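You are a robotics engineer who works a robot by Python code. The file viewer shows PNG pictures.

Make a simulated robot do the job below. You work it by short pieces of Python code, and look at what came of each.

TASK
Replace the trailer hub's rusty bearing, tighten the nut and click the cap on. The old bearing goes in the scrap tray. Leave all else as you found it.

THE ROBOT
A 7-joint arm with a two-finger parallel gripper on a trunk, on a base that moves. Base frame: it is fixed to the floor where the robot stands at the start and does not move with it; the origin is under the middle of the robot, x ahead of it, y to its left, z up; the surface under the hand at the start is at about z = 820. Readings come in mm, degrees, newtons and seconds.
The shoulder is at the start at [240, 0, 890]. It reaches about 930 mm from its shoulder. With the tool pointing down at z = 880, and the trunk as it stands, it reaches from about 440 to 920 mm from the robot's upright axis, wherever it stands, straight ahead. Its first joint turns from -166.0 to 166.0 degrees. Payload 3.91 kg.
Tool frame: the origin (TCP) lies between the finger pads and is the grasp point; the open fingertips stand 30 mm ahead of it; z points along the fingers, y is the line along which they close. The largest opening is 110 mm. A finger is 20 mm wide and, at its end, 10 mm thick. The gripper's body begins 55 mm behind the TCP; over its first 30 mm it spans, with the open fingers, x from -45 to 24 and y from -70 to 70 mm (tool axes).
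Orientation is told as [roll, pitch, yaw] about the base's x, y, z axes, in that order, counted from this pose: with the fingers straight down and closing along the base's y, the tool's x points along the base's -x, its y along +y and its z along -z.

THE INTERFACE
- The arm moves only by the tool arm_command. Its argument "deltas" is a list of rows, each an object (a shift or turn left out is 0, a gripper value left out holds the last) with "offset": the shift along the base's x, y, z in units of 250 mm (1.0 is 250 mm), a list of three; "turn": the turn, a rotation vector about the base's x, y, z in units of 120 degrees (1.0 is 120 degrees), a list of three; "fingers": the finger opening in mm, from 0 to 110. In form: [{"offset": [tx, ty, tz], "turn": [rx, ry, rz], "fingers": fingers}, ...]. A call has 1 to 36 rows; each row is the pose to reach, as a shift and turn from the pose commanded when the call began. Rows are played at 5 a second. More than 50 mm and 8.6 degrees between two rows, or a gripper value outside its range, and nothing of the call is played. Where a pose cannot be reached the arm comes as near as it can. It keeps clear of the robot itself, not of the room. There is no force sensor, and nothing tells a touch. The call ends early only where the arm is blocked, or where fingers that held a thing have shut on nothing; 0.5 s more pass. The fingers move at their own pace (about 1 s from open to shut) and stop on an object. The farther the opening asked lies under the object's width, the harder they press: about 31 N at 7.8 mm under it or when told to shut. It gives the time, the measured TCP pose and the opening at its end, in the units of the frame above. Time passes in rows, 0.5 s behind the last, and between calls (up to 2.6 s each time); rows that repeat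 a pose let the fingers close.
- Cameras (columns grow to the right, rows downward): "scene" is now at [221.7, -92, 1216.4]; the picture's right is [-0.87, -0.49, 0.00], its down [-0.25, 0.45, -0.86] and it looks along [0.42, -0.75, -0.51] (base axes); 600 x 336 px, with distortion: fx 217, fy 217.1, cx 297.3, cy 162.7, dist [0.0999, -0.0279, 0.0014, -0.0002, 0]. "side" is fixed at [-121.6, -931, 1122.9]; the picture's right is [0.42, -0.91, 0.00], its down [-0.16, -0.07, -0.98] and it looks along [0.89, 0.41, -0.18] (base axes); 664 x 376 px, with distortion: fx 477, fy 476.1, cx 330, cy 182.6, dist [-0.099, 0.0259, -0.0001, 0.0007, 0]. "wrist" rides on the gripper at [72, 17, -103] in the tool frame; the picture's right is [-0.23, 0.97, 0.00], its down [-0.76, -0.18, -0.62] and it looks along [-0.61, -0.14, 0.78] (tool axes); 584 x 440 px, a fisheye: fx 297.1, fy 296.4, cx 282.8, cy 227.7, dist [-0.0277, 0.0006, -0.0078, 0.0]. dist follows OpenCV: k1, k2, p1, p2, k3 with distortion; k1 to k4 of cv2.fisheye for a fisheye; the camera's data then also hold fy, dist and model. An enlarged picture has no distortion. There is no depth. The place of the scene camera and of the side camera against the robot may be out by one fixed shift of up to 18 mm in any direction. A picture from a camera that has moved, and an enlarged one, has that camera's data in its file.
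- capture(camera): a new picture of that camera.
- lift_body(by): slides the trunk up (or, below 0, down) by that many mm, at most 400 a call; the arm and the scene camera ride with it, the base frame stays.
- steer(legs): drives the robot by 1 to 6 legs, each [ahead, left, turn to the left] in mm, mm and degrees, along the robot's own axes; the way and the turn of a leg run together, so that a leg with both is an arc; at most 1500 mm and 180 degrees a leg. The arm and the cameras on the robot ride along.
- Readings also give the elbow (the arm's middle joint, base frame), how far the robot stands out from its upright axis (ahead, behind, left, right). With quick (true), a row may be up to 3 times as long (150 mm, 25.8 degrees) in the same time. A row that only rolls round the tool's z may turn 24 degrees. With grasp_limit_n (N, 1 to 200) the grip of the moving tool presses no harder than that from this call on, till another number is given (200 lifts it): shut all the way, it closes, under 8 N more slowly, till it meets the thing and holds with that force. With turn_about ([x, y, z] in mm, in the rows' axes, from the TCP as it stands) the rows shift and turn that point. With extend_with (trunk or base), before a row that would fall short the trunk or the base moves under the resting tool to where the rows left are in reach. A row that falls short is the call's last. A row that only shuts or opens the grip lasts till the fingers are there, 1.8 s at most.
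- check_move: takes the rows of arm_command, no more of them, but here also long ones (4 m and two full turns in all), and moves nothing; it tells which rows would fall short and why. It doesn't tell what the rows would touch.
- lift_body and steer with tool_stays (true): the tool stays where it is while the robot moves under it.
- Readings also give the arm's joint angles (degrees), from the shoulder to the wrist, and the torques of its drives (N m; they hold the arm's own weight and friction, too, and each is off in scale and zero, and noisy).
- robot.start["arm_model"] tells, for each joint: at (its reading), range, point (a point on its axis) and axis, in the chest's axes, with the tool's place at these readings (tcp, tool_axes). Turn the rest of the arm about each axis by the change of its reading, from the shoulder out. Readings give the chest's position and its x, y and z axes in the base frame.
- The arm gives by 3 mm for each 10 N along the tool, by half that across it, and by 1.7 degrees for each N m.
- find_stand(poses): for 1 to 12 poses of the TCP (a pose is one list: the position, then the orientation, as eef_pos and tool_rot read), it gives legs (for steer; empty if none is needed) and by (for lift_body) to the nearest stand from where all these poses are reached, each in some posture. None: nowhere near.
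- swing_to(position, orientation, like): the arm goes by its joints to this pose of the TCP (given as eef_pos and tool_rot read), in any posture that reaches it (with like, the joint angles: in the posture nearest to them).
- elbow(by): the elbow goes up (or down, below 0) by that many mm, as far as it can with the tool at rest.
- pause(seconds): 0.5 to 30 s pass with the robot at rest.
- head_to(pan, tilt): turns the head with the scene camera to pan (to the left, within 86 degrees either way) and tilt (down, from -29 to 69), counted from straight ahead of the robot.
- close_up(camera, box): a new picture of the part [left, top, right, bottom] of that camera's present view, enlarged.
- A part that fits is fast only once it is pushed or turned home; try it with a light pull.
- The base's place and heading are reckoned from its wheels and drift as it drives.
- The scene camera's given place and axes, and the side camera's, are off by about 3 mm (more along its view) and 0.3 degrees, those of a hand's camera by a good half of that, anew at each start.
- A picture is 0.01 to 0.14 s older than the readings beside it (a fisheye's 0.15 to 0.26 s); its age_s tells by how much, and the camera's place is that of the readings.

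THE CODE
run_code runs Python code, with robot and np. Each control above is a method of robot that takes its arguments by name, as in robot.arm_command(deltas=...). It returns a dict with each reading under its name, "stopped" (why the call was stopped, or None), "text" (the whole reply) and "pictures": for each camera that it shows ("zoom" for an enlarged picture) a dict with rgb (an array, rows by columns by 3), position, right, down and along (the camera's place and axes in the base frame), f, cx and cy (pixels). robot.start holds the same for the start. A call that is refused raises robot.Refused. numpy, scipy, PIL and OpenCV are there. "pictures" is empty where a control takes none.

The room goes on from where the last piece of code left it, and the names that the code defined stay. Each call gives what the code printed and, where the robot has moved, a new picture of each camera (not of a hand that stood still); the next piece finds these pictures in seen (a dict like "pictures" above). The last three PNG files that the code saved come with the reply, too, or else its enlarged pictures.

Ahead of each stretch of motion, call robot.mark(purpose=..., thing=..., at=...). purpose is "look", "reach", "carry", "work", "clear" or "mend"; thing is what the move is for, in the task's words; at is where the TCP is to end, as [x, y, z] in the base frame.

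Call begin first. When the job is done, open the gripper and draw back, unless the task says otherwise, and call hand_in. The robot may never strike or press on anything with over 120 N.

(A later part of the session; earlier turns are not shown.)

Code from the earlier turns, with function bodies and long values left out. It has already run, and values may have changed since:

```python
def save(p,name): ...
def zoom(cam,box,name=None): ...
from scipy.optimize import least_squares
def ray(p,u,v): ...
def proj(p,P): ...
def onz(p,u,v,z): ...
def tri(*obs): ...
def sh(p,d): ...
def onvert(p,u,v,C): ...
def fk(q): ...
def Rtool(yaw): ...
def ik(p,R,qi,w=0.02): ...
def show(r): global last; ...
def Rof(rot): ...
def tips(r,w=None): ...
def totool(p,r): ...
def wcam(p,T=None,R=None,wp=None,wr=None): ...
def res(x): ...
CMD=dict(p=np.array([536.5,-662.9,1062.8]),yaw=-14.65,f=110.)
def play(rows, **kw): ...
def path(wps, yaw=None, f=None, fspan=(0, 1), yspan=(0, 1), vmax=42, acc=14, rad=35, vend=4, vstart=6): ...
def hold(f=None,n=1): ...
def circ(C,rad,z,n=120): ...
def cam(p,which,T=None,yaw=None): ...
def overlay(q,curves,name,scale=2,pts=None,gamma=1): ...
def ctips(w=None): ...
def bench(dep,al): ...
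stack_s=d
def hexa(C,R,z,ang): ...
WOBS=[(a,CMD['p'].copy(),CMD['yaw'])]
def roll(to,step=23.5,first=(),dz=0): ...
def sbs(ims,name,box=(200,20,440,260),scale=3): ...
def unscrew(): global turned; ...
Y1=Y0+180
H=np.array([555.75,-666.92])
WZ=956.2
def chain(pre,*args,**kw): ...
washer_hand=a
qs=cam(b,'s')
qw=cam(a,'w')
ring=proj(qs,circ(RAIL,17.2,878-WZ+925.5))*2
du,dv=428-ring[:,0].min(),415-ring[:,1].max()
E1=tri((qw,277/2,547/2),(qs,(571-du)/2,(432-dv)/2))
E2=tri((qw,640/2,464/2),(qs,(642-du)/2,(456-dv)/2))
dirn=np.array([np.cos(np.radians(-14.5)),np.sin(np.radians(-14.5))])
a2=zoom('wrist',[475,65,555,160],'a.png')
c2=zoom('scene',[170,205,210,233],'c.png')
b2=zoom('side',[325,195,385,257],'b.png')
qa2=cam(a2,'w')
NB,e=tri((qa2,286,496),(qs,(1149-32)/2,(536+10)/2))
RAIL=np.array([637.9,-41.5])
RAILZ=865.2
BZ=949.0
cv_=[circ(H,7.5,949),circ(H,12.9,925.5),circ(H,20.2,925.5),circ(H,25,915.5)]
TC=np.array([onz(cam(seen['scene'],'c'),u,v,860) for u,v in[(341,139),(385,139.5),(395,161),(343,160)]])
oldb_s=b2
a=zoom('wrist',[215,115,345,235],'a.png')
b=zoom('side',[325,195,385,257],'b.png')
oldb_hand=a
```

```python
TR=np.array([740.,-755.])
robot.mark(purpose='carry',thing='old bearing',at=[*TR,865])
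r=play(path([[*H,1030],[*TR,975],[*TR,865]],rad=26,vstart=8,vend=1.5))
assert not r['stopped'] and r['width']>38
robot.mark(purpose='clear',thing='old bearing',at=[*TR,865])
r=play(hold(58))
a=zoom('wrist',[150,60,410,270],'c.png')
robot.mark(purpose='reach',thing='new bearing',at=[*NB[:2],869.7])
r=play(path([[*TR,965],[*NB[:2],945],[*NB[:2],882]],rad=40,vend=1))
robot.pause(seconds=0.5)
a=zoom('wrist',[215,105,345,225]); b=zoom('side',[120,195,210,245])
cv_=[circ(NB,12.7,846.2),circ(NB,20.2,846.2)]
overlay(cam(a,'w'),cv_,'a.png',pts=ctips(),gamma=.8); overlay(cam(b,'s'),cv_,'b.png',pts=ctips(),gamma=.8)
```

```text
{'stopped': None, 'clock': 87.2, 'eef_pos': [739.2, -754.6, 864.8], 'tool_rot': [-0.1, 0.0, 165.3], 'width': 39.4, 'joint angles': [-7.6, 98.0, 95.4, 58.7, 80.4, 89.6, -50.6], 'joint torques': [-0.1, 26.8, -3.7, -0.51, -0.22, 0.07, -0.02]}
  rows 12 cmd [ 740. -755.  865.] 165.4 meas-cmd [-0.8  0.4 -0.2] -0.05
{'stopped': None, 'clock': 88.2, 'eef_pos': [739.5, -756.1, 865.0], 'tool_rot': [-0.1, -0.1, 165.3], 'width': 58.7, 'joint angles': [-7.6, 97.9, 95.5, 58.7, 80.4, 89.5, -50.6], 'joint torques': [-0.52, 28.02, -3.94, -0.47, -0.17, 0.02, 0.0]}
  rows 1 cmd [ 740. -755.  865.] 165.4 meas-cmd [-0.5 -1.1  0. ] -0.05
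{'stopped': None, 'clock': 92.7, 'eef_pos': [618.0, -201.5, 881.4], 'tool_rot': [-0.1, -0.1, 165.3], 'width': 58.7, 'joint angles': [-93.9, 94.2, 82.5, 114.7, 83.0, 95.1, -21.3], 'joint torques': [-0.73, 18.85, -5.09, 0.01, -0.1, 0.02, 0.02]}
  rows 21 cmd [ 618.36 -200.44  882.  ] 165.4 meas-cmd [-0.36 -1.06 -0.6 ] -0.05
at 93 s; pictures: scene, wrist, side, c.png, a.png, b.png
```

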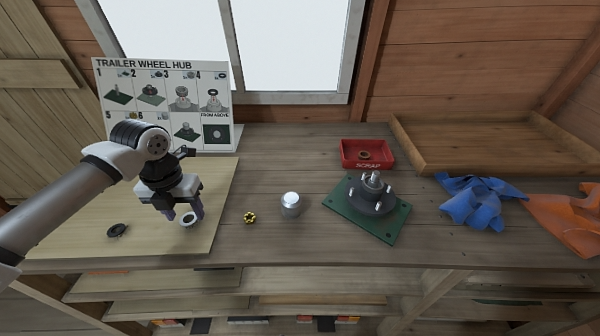

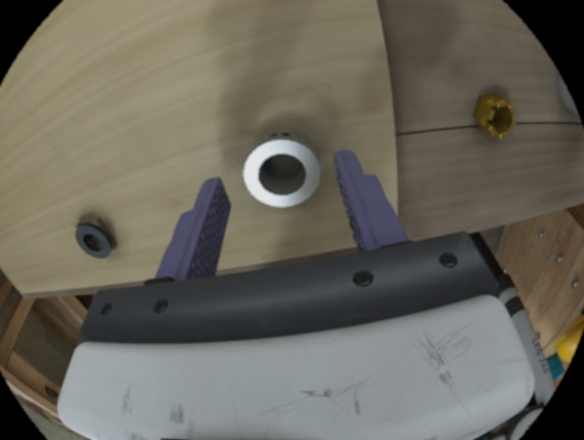

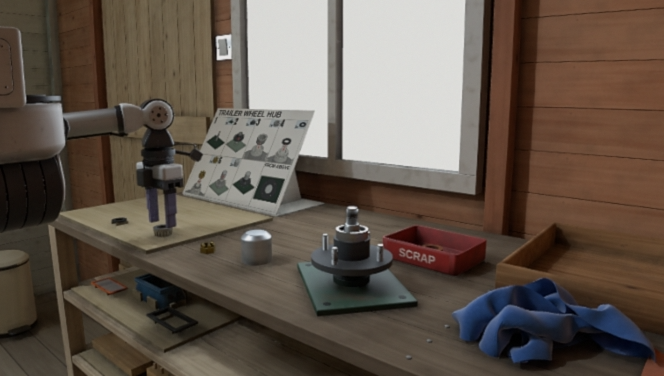

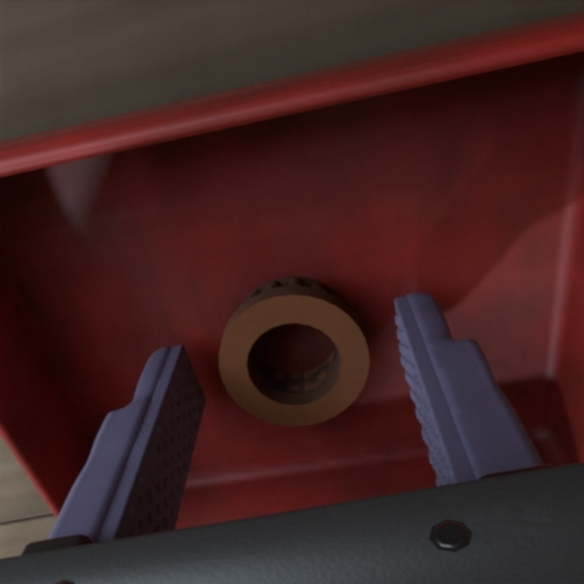

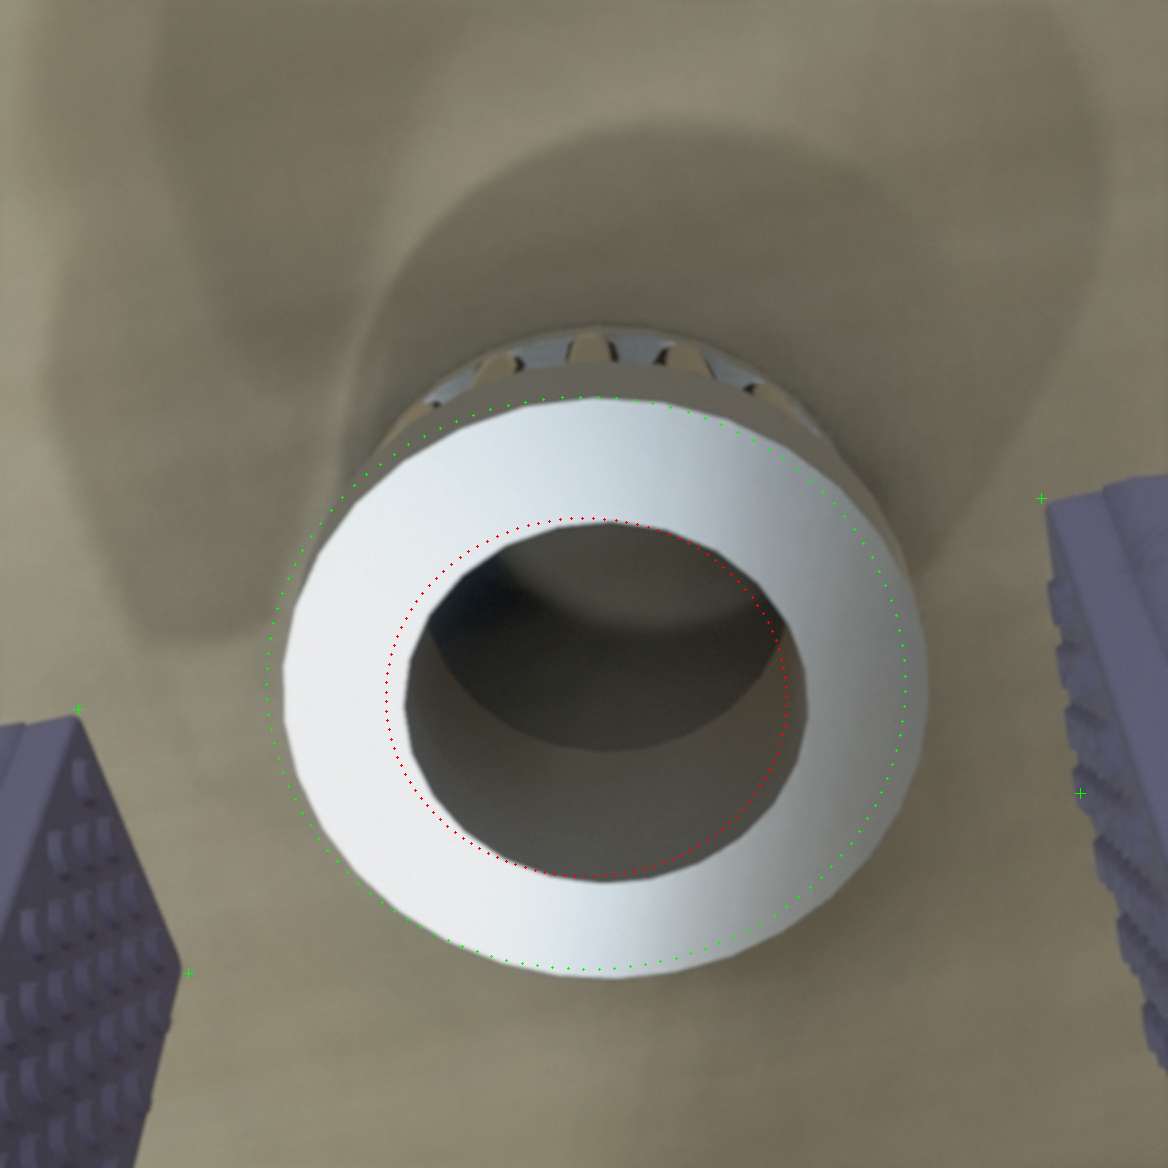

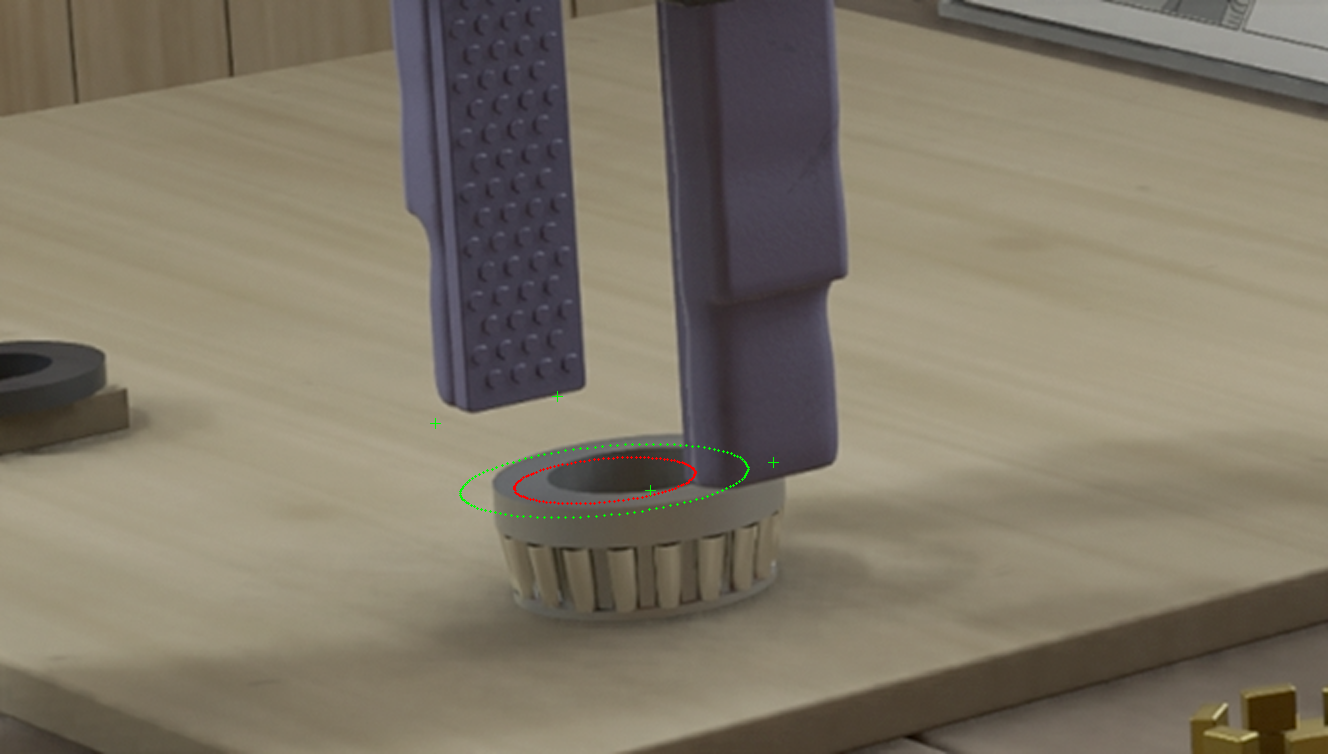

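```python
from scipy.ndimage import map_coordinates, gaussian_filter
def fitcirc(q,C,rad,z,span=2.0,angs=None,fixr=False):
    im=gaussian_filter(q['rgb'].astype(float),(1,1,0)); pts=[]
    for t in np.radians(np.arange(0,360,3) if angs is None else angs):
        rs=np.linspace(rad-span,rad+span,81); P=np.stack([C[0]+rs*np.cos(t),C[1]+rs*np.sin(t),np.full(81,z)],1); uv=proj(q,P)
        v=np.stack([map_coordinates(im[...,k],[uv[:,1],uv[:,0]],order=1) for k in range(3)],1)
        g=np.linalg.norm(np.gradient(v,axis=0),axis=1); i=g.argmax()
        if 2<i<78: pts.append(P[i,:2])
    pts=np.array(pts)
    s=least_squares(lambda x:np.hypot(*(pts-x[:2]).T)-(rad if fixr else x[2]),[C[0],C[1],rad],loss='cauchy',f_scale=.1)
    return s.x,int((np.abs(s.fun)<.2).sum()),len(pts)
q=cam(a,'w'); fo=fitcirc(q,NB,20.2,846.2); fi=fitcirc(q,NB,12.7,846.2); print(fo,fi)
qo=cam(oldb_hand,'w',T=[0,0,0],yaw=180); print('old in hand',fitcirc(qo,[0,0],20.3,-23.5),fitcirc(qo,[0,0],12.7,-23.5,span=1))
qo=cam(washer_hand,'w',T=[0,0,0],yaw=180); print('washer in hand',fitcirc(qo,[0,0],17.2,-26.7,span=.8),fitcirc(qo,[0,0],9.3,-26.7,span=.8))
NB2=fo[0][:2]; NBZ=869.3
robot.mark(purpose='reach',thing='new bearing',at=[*NB2,NBZ])
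r=play([(*NB2,877,Y1,None),(*NB2,871.5,Y1,None),(*NB2,NBZ,Y1,None),(*NB2,NBZ,Y1,0)])
a=zoom('wrist',[215,115,345,235],'a.png')
qo=cam(a,'w',T=[0,0,0],yaw=180); print('new in hand',fitcirc(qo,[0,0],20.3,-23.1),fitcirc(qo,[0,0],12.7,-23.1,span=1))
```

```text
(array([ 617.41, -201.36,   20.46]), 119, 120) (array([ 617.42, -201.35,   12.78]), 120, 120)
old in hand (array([ 0.28, -0.04, 20.26]), 78, 116) (array([ 0.28,  0.01, 12.69]), 115, 117)
washer in hand (array([-0.09,  0.08, 17.2 ]), 93, 112) (array([-0.08,  0.08,  9.32]), 118, 119)
{'stopped': None, 'clock': 95.0, 'eef_pos': [617.2, -202.4, 868.5], 'tool_rot': [-0.2, -0.1, 165.4], 'width': 40.4, 'joint angles': [-94.0, 93.4, 83.8, 115.3, 84.3, 94.2, -21.7], 'joint torques': [-0.66, 18.55, -4.88, 0.03, -0.11, 0.07, 0.0]}
  rows 4 cmd [ 617.41 -201.36  869.3 ] 165.3 meas-cmd [-0.21 -1.04 -0.8 ] 0.05
new in hand (array([-0.  ,  0.13, 20.41]), 99, 119) (array([ 0.02,  0.12, 12.76]), 120, 120)
at 95 s; pictures: scene, wrist, side, a.png
```

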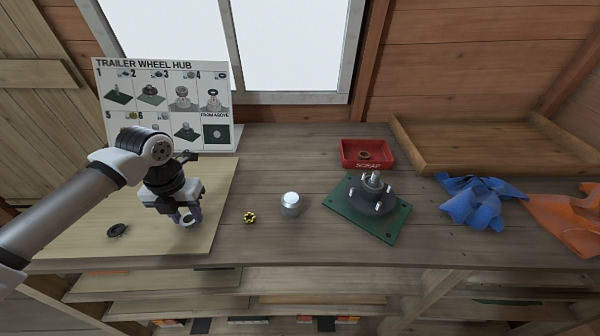

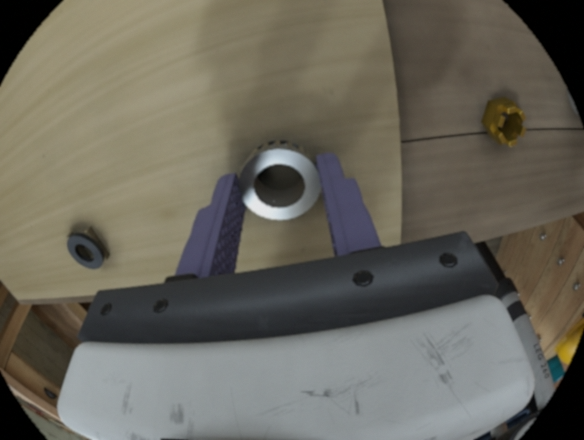

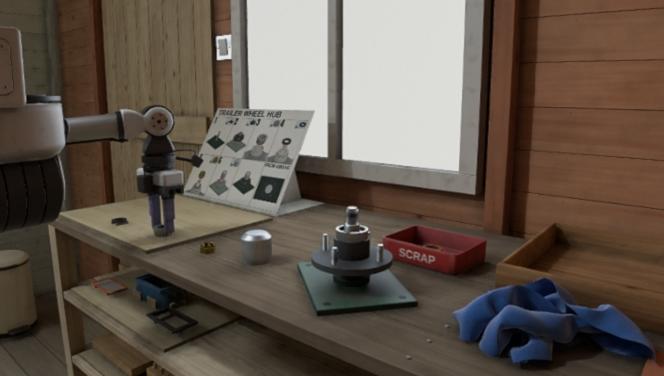

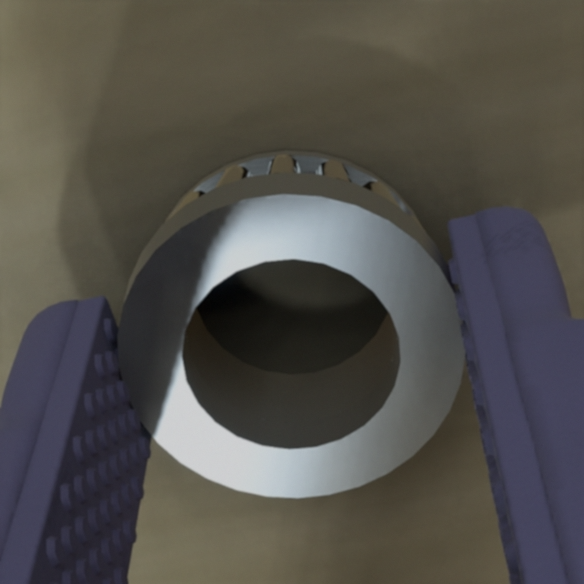

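```python
robot.mark(purpose='carry',thing='new bearing',at=[*H,948])
r=play(path([[*NB2,975],[*H,1045],[*H,973]],rad=32,vend=1))
robot.pause(seconds=0.5)
a=zoom('wrist',[215,115,345,235]); b=zoom('side',[325,195,385,257],'b.png')
q=cam(a,'w'); print('bearing',fitcirc(q,H,20.3,973-22.9,span=1),'spindle',fitcirc(q,H,7.4,949,span=1),'collar',fitcirc(q,H,25,915.5,span=1,angs=np.arange(-110,60,3)),H)
overlay(q,[circ(H,7.4,949),circ(H,25,915.5),circ(H,20.3,950.1)],'a.png',gamma=.8)
```

```text
{'stopped': None, 'clock': 99.2, 'eef_pos': [555.0, -669.1, 973.8], 'tool_rot': [-0.1, -0.1, 165.4], 'width': 40.4, 'joint angles': [-30.4, 111.0, 81.6, 106.3, 67.5, 91.7, -77.8], 'joint torques': [-0.64, 18.04, -4.88, -1.49, -0.19, 0.07, 0.05]}
  rows 19 cmd [ 555.75 -666.92  973.  ] 165.4 meas-cmd [-0.75 -2.18  0.8 ] 0.05
bearing (array([ 555.93, -666.89,   20.37]), 101, 113) spindle (array([ 555.75, -666.93,    7.43]), 86, 111) collar (array([ 555.54, -667.03,   25.14]), 55, 56) [ 555.75 -666.92]
at 100 s; pictures: scene, wrist, side, b.png, a.png
```

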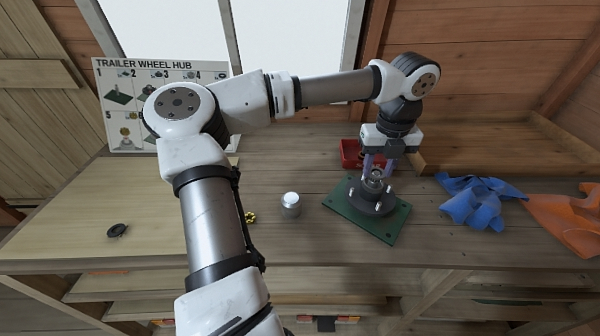

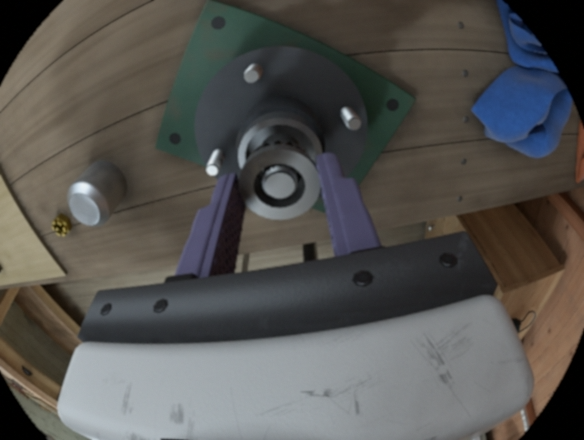

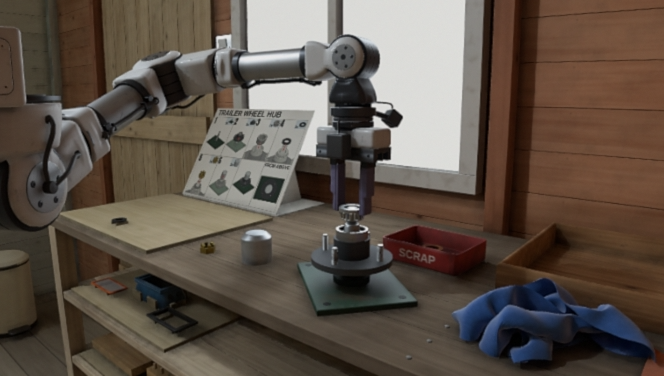

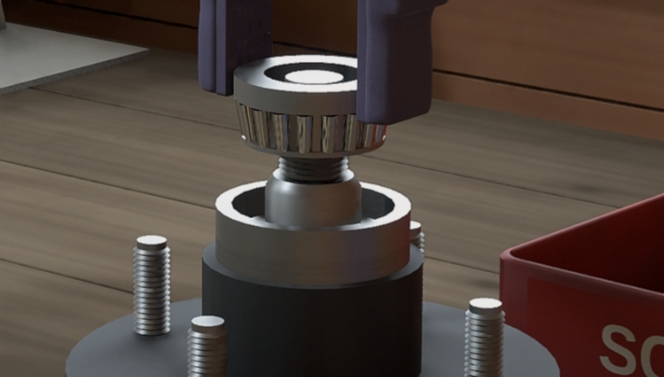

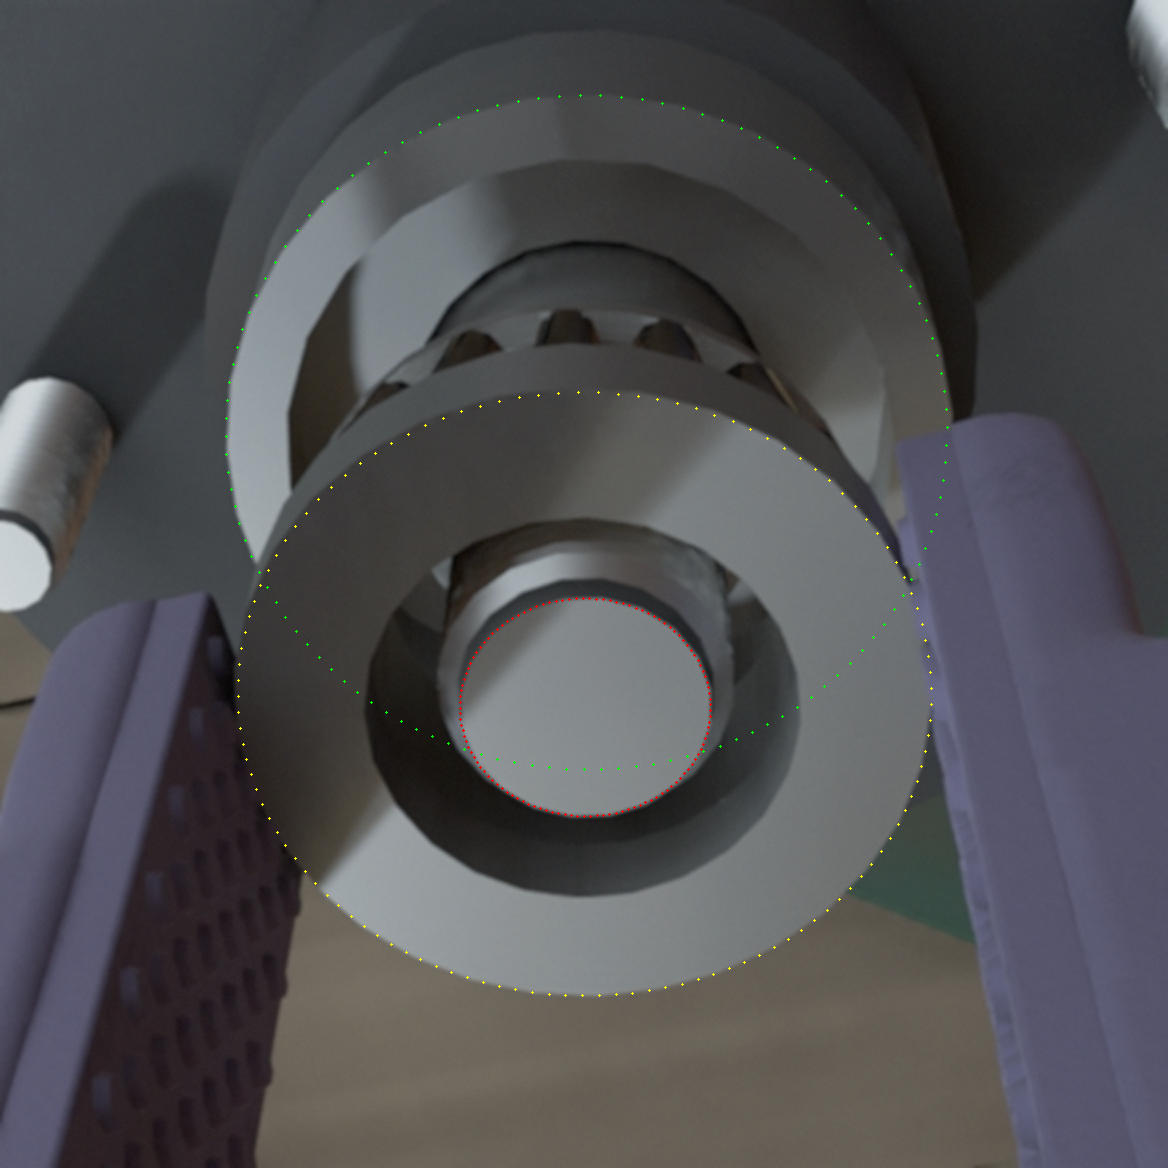

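```python
robot.mark(purpose='work',thing='new bearing',at=[*H,945])
r=play([(H[0]-.1,H[1],z,Y1,None) for z in(969,964,959,954,950,947,945)])
a=zoom('wrist',[215,115,345,235],'a.png'); b=zoom('side',[325,195,385,257]); sbs([oldb_s,b],'b.png')
```

```text
{'stopped': None, 'clock': 101.3, 'eef_pos': [555.6, -667.8, 949.4], 'tool_rot': [-0.1, -0.1, 165.4], 'width': 40.4, 'joint angles': [-30.3, 109.4, 84.0, 107.8, 69.6, 89.6, -78.4], 'joint torques': [0.06, 15.72, -2.6, -1.05, -0.16, 0.1, 0.04]}
  rows 7 cmd [ 555.65 -666.92  945.  ] 165.3 meas-cmd [-0.05 -0.88  4.4 ] 0.05
at 101 s; pictures: scene, wrist, side, a.png, b.png
```

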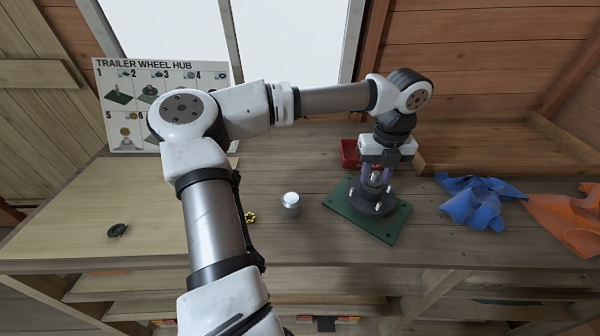

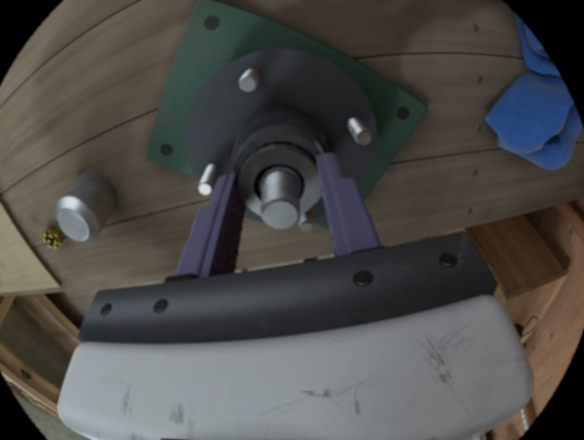

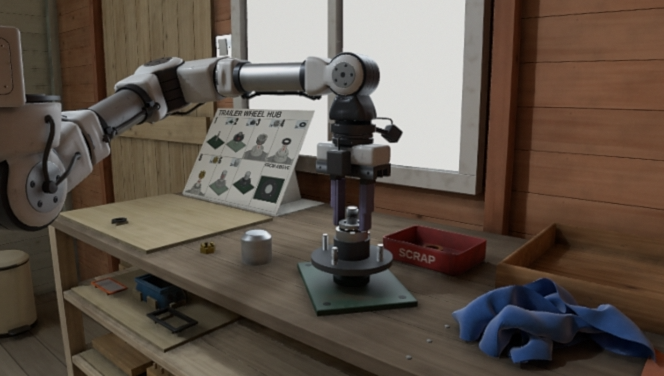

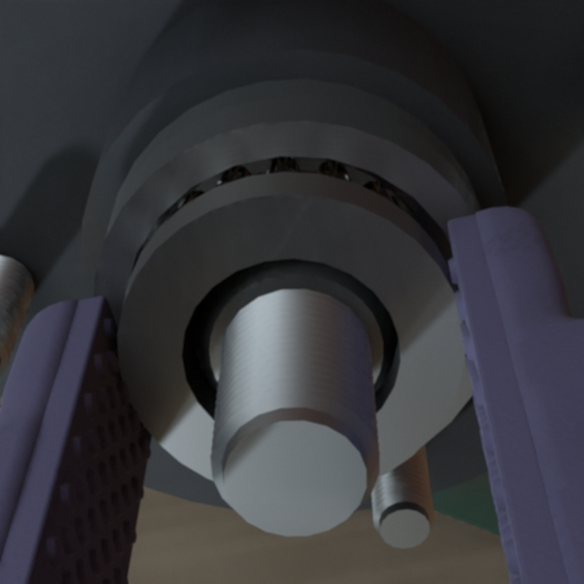

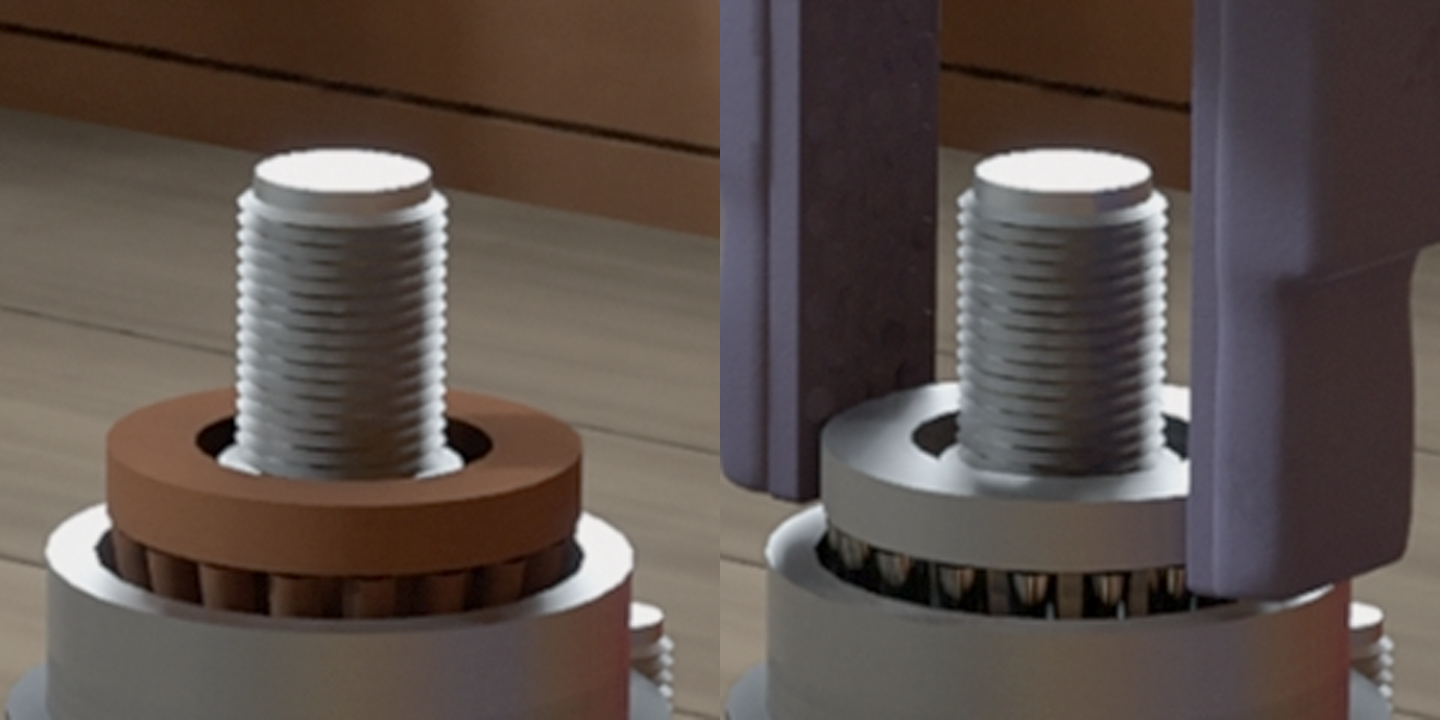

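```python
robot.mark(purpose='clear',thing='new bearing',at=[*H,948.6])
r=play([(*H,948.6,Y1,None),(*H,948.6,Y1,52)])
robot.mark(purpose='reach',thing='washer',at=[*RAIL,RAILZ])
r=play(path([[*H,1020],[*RAIL,935],[*RAIL,RAILZ]],rad=30,vend=1))
robot.pause(seconds=0.5)
a=zoom('wrist',[215,105,345,225]); b=zoom('side',[325,195,385,257]); sbs([stack_s,b],'b.png')
q=cam(a,'w'); print(fitcirc(q,RAIL,17.2,RAILZ-26.7,span=1.2),fitcirc(q,RAIL,9.3,RAILZ-26.7,span=1.2),RAIL)
overlay(q,[circ(RAIL,17.2,RAILZ-26.7),circ(RAIL,9.3,RAILZ-26.7)],'a.png',gamma=.8)
```

```text
{'stopped': None, 'clock': 102.2, 'eef_pos': [555.6, -667.8, 949.3], 'tool_rot': [-0.1, -0.1, 165.4], 'width': 51.7, 'joint angles': [-30.4, 109.5, 84.0, 107.8, 69.6, 89.6, -78.4], 'joint torques': [-0.46, 18.19, -4.77, -1.57, -0.17, 0.12, 0.05]}
  rows 2 cmd [ 555.75 -666.92  948.6 ] 165.3 meas-cmd [-0.15 -0.88  0.7 ] 0.05
{'stopped': None, 'clock': 107.0, 'eef_pos': [638.3, -42.3, 864.3], 'tool_rot': [-0.1, -0.1, 165.4], 'width': 51.7, 'joint angles': [-98.7, 93.3, 85.8, 94.5, 86.5, 94.1, 4.0], 'joint torques': [-0.68, 21.78, -5.06, 0.37, -0.07, 0.02, 0.01]}
  rows 22 cmd [637.9 -41.5 865.2] 165.4 meas-cmd [ 0.4 -0.8 -0.9] 0.05
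(array([637.46, -40.5 ,  17.39]), 84, 100) (array([637.47, -40.53,   9.41]), 109, 109) [637.9 -41.5]
at 107 s; pictures: scene, wrist, side, b.png, a.png
```

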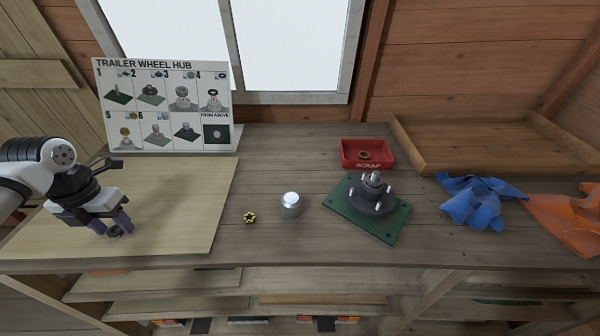

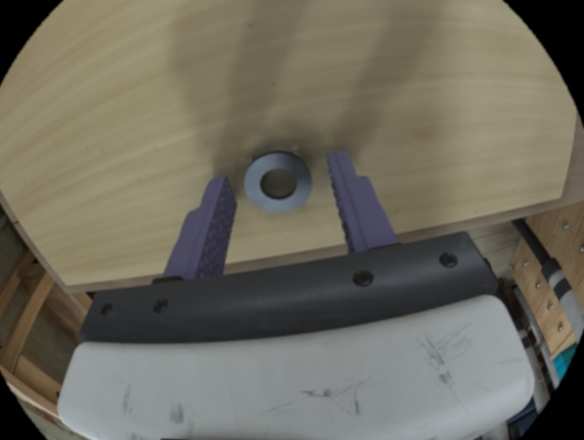

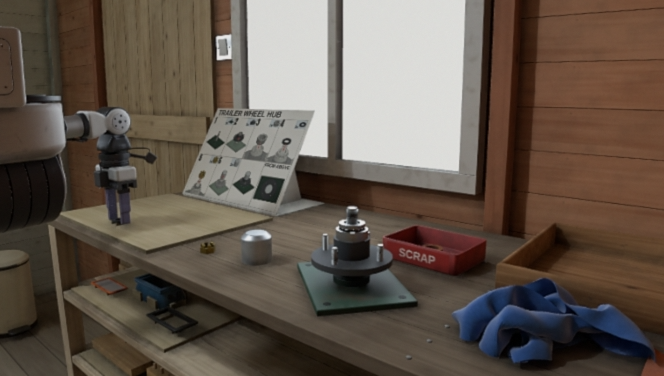

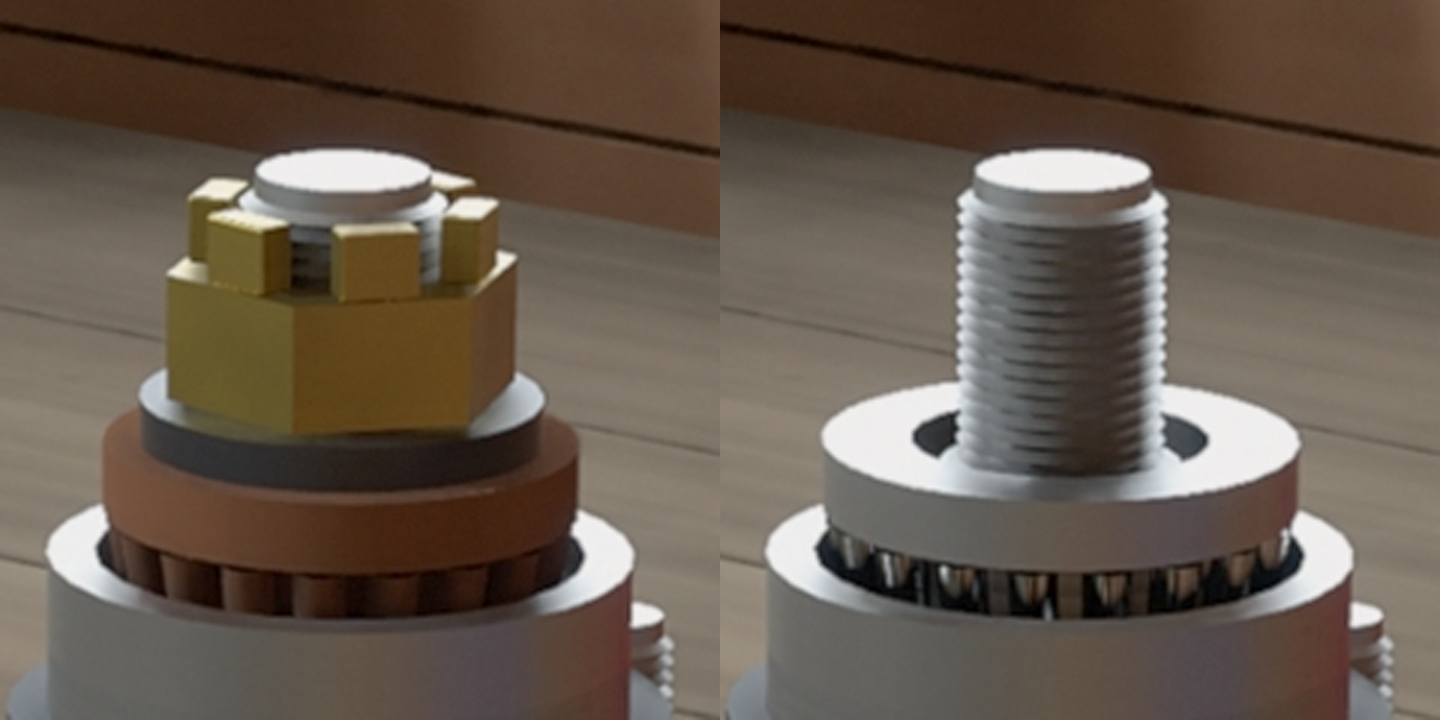

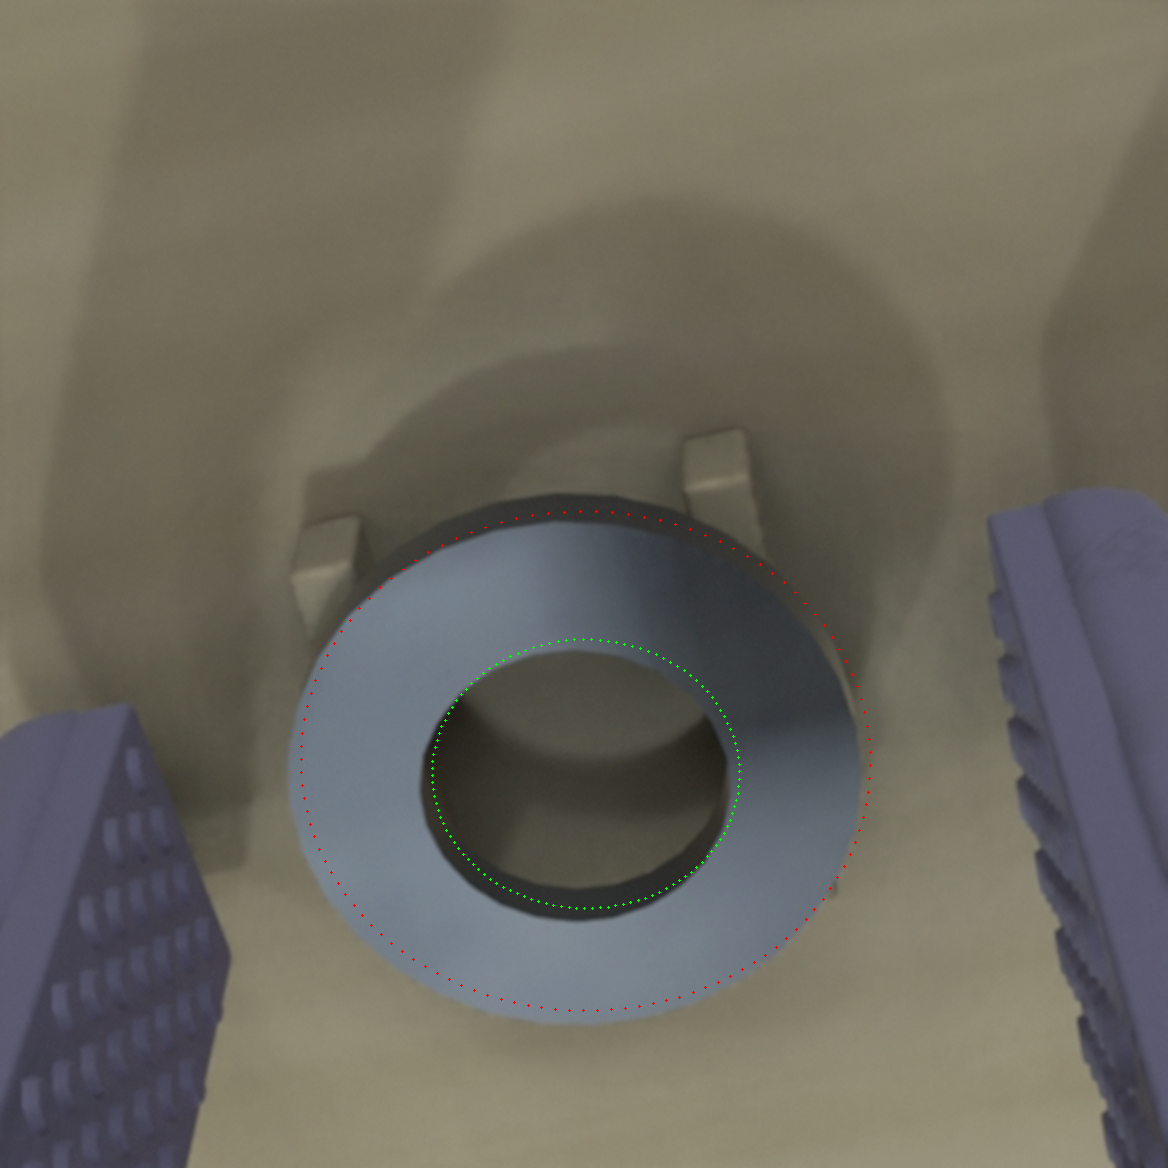

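```python
f_=fitcirc(q,RAIL,9.3,RAILZ-25.5,span=1.2); print(f_); W2=f_[0][:2]
r=play([(*W2,RAILZ+1.1,Y1,None),(*W2,RAILZ+1.1,Y1,0)])
assert 31<r['width']<35.5
robot.mark(purpose='carry',thing='washer',at=[*H,956.5])
r=play(path([[*W2,945],[*H,1035],[*H,984]],rad=30,vend=1))
robot.pause(seconds=0.5)
a=zoom('wrist',[225,125,335,225]); b=zoom('side',[325,185,385,247],'b.png')
q=cam(a,'w'); print('washer',fitcirc(q,H,17.2,984-26.7,span=1),fitcirc(q,H,9.3,984-26.7,span=1),'spindle',fitcirc(q,H,7.4,949,span=1,angs=np.arange(80,230,3),fixr=True),'collar',fitcirc(q,H,25,915.5,span=1,angs=np.arange(-110,60,3)),H)
overlay(q,[circ(H,7.4,949),circ(H,25,915.5),circ(H,17.2,957.3),circ(H,9.3,957.3)],'a.png',gamma=.8)
```

```text
(array([638.09, -40.87,   9.32]), 120, 120)
{'stopped': None, 'clock': 108.5, 'eef_pos': [638.8, -42.5, 866.2], 'tool_rot': [-0.1, -0.1, 165.4], 'width': 32.9, 'joint angles': [-98.7, 93.3, 85.7, 94.4, 86.4, 94.1, 4.1], 'joint torques': [-0.48, 21.65, -5.26, 0.18, -0.2, 0.1, 0.0]}
  rows 2 cmd [638.09 -40.87 866.3 ] 165.3 meas-cmd [ 0.71 -1.63 -0.1 ] 0.05
{'stopped': None, 'clock': 113.4, 'eef_pos': [555.7, -667.6, 983.7], 'tool_rot': [-0.1, -0.1, 165.4], 'width': 32.9, 'joint angles': [-30.0, 109.6, 79.3, 105.5, 68.2, 94.6, -78.3], 'joint torques': [-0.04, 18.13, -4.64, -1.52, -0.02, 0.06, -0.05]}
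  rows 22 cmd [ 555.75 -666.92  984.  ] 165.4 meas-cmd [-0.05 -0.68 -0.3 ] 0.05
washer (array([ 555.89, -666.96,   17.19]), 79, 110) (array([ 555.91, -666.96,    9.35]), 93, 116) spindle (array([ 554.9, -666.9,    7.4]), 42, 45) collar (array([ 554.81, -667.  ,   25.23]), 34, 37) [ 555.75 -666.92]
at 114 s; pictures: scene, wrist, side, b.png, a.png
```

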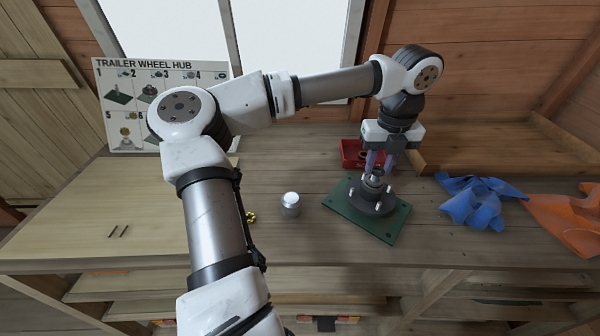

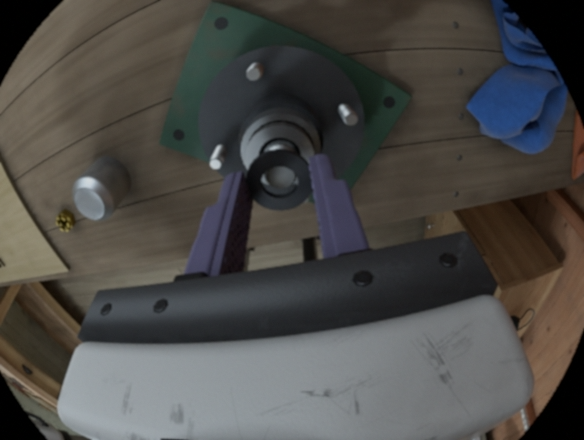

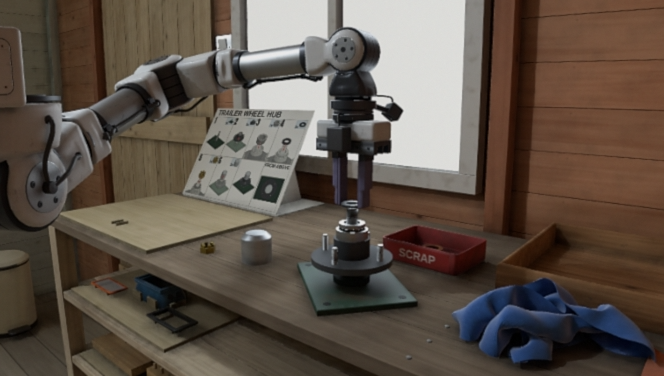

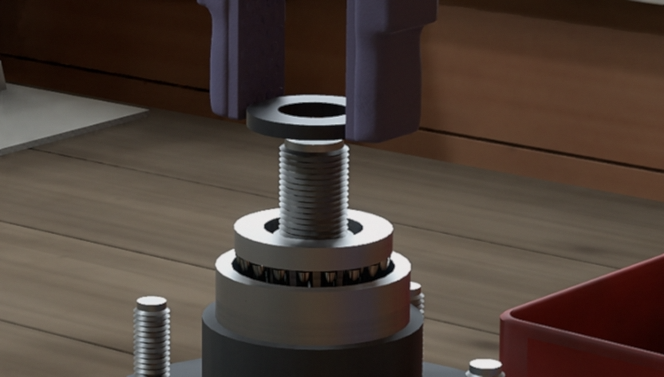

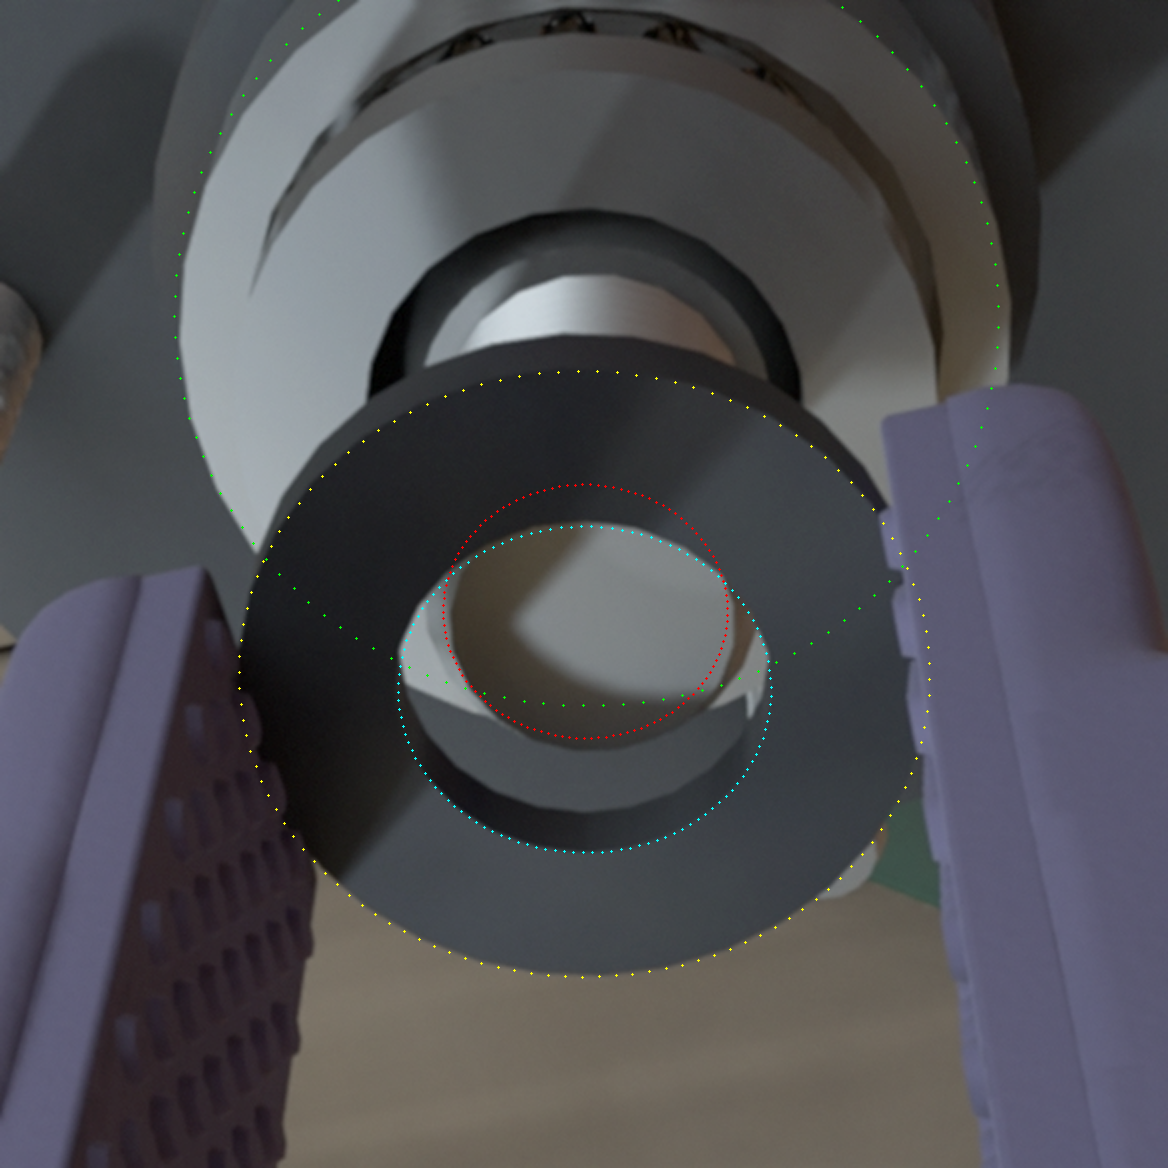

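```python
H2=H+[-.5,-.2]
r=play([(*H2,z,Y1,None) for z in(983,981,979,976.5,973,968,963,959,956.8)])
a=zoom('wrist',[225,125,335,225],'a.png'); b=zoom('side',[325,195,385,257]); sbs([stack_s,b],'b.png')
```

```text
{'stopped': None, 'clock': 115.9, 'eef_pos': [555.7, -668.5, 956.0], 'tool_rot': [-0.2, -0.1, 165.4], 'width': 32.9, 'joint angles': [-30.1, 107.9, 81.7, 107.5, 70.4, 92.3, -79.0], 'joint torques': [-0.54, 17.91, -4.58, -1.13, -0.09, 0.01, -0.02]}
  rows 9 cmd [ 555.25 -667.12  956.8 ] 165.3 meas-cmd [ 0.45 -1.38 -0.8 ] 0.05
at 116 s; pictures: scene, wrist, side, a.png, b.png
```

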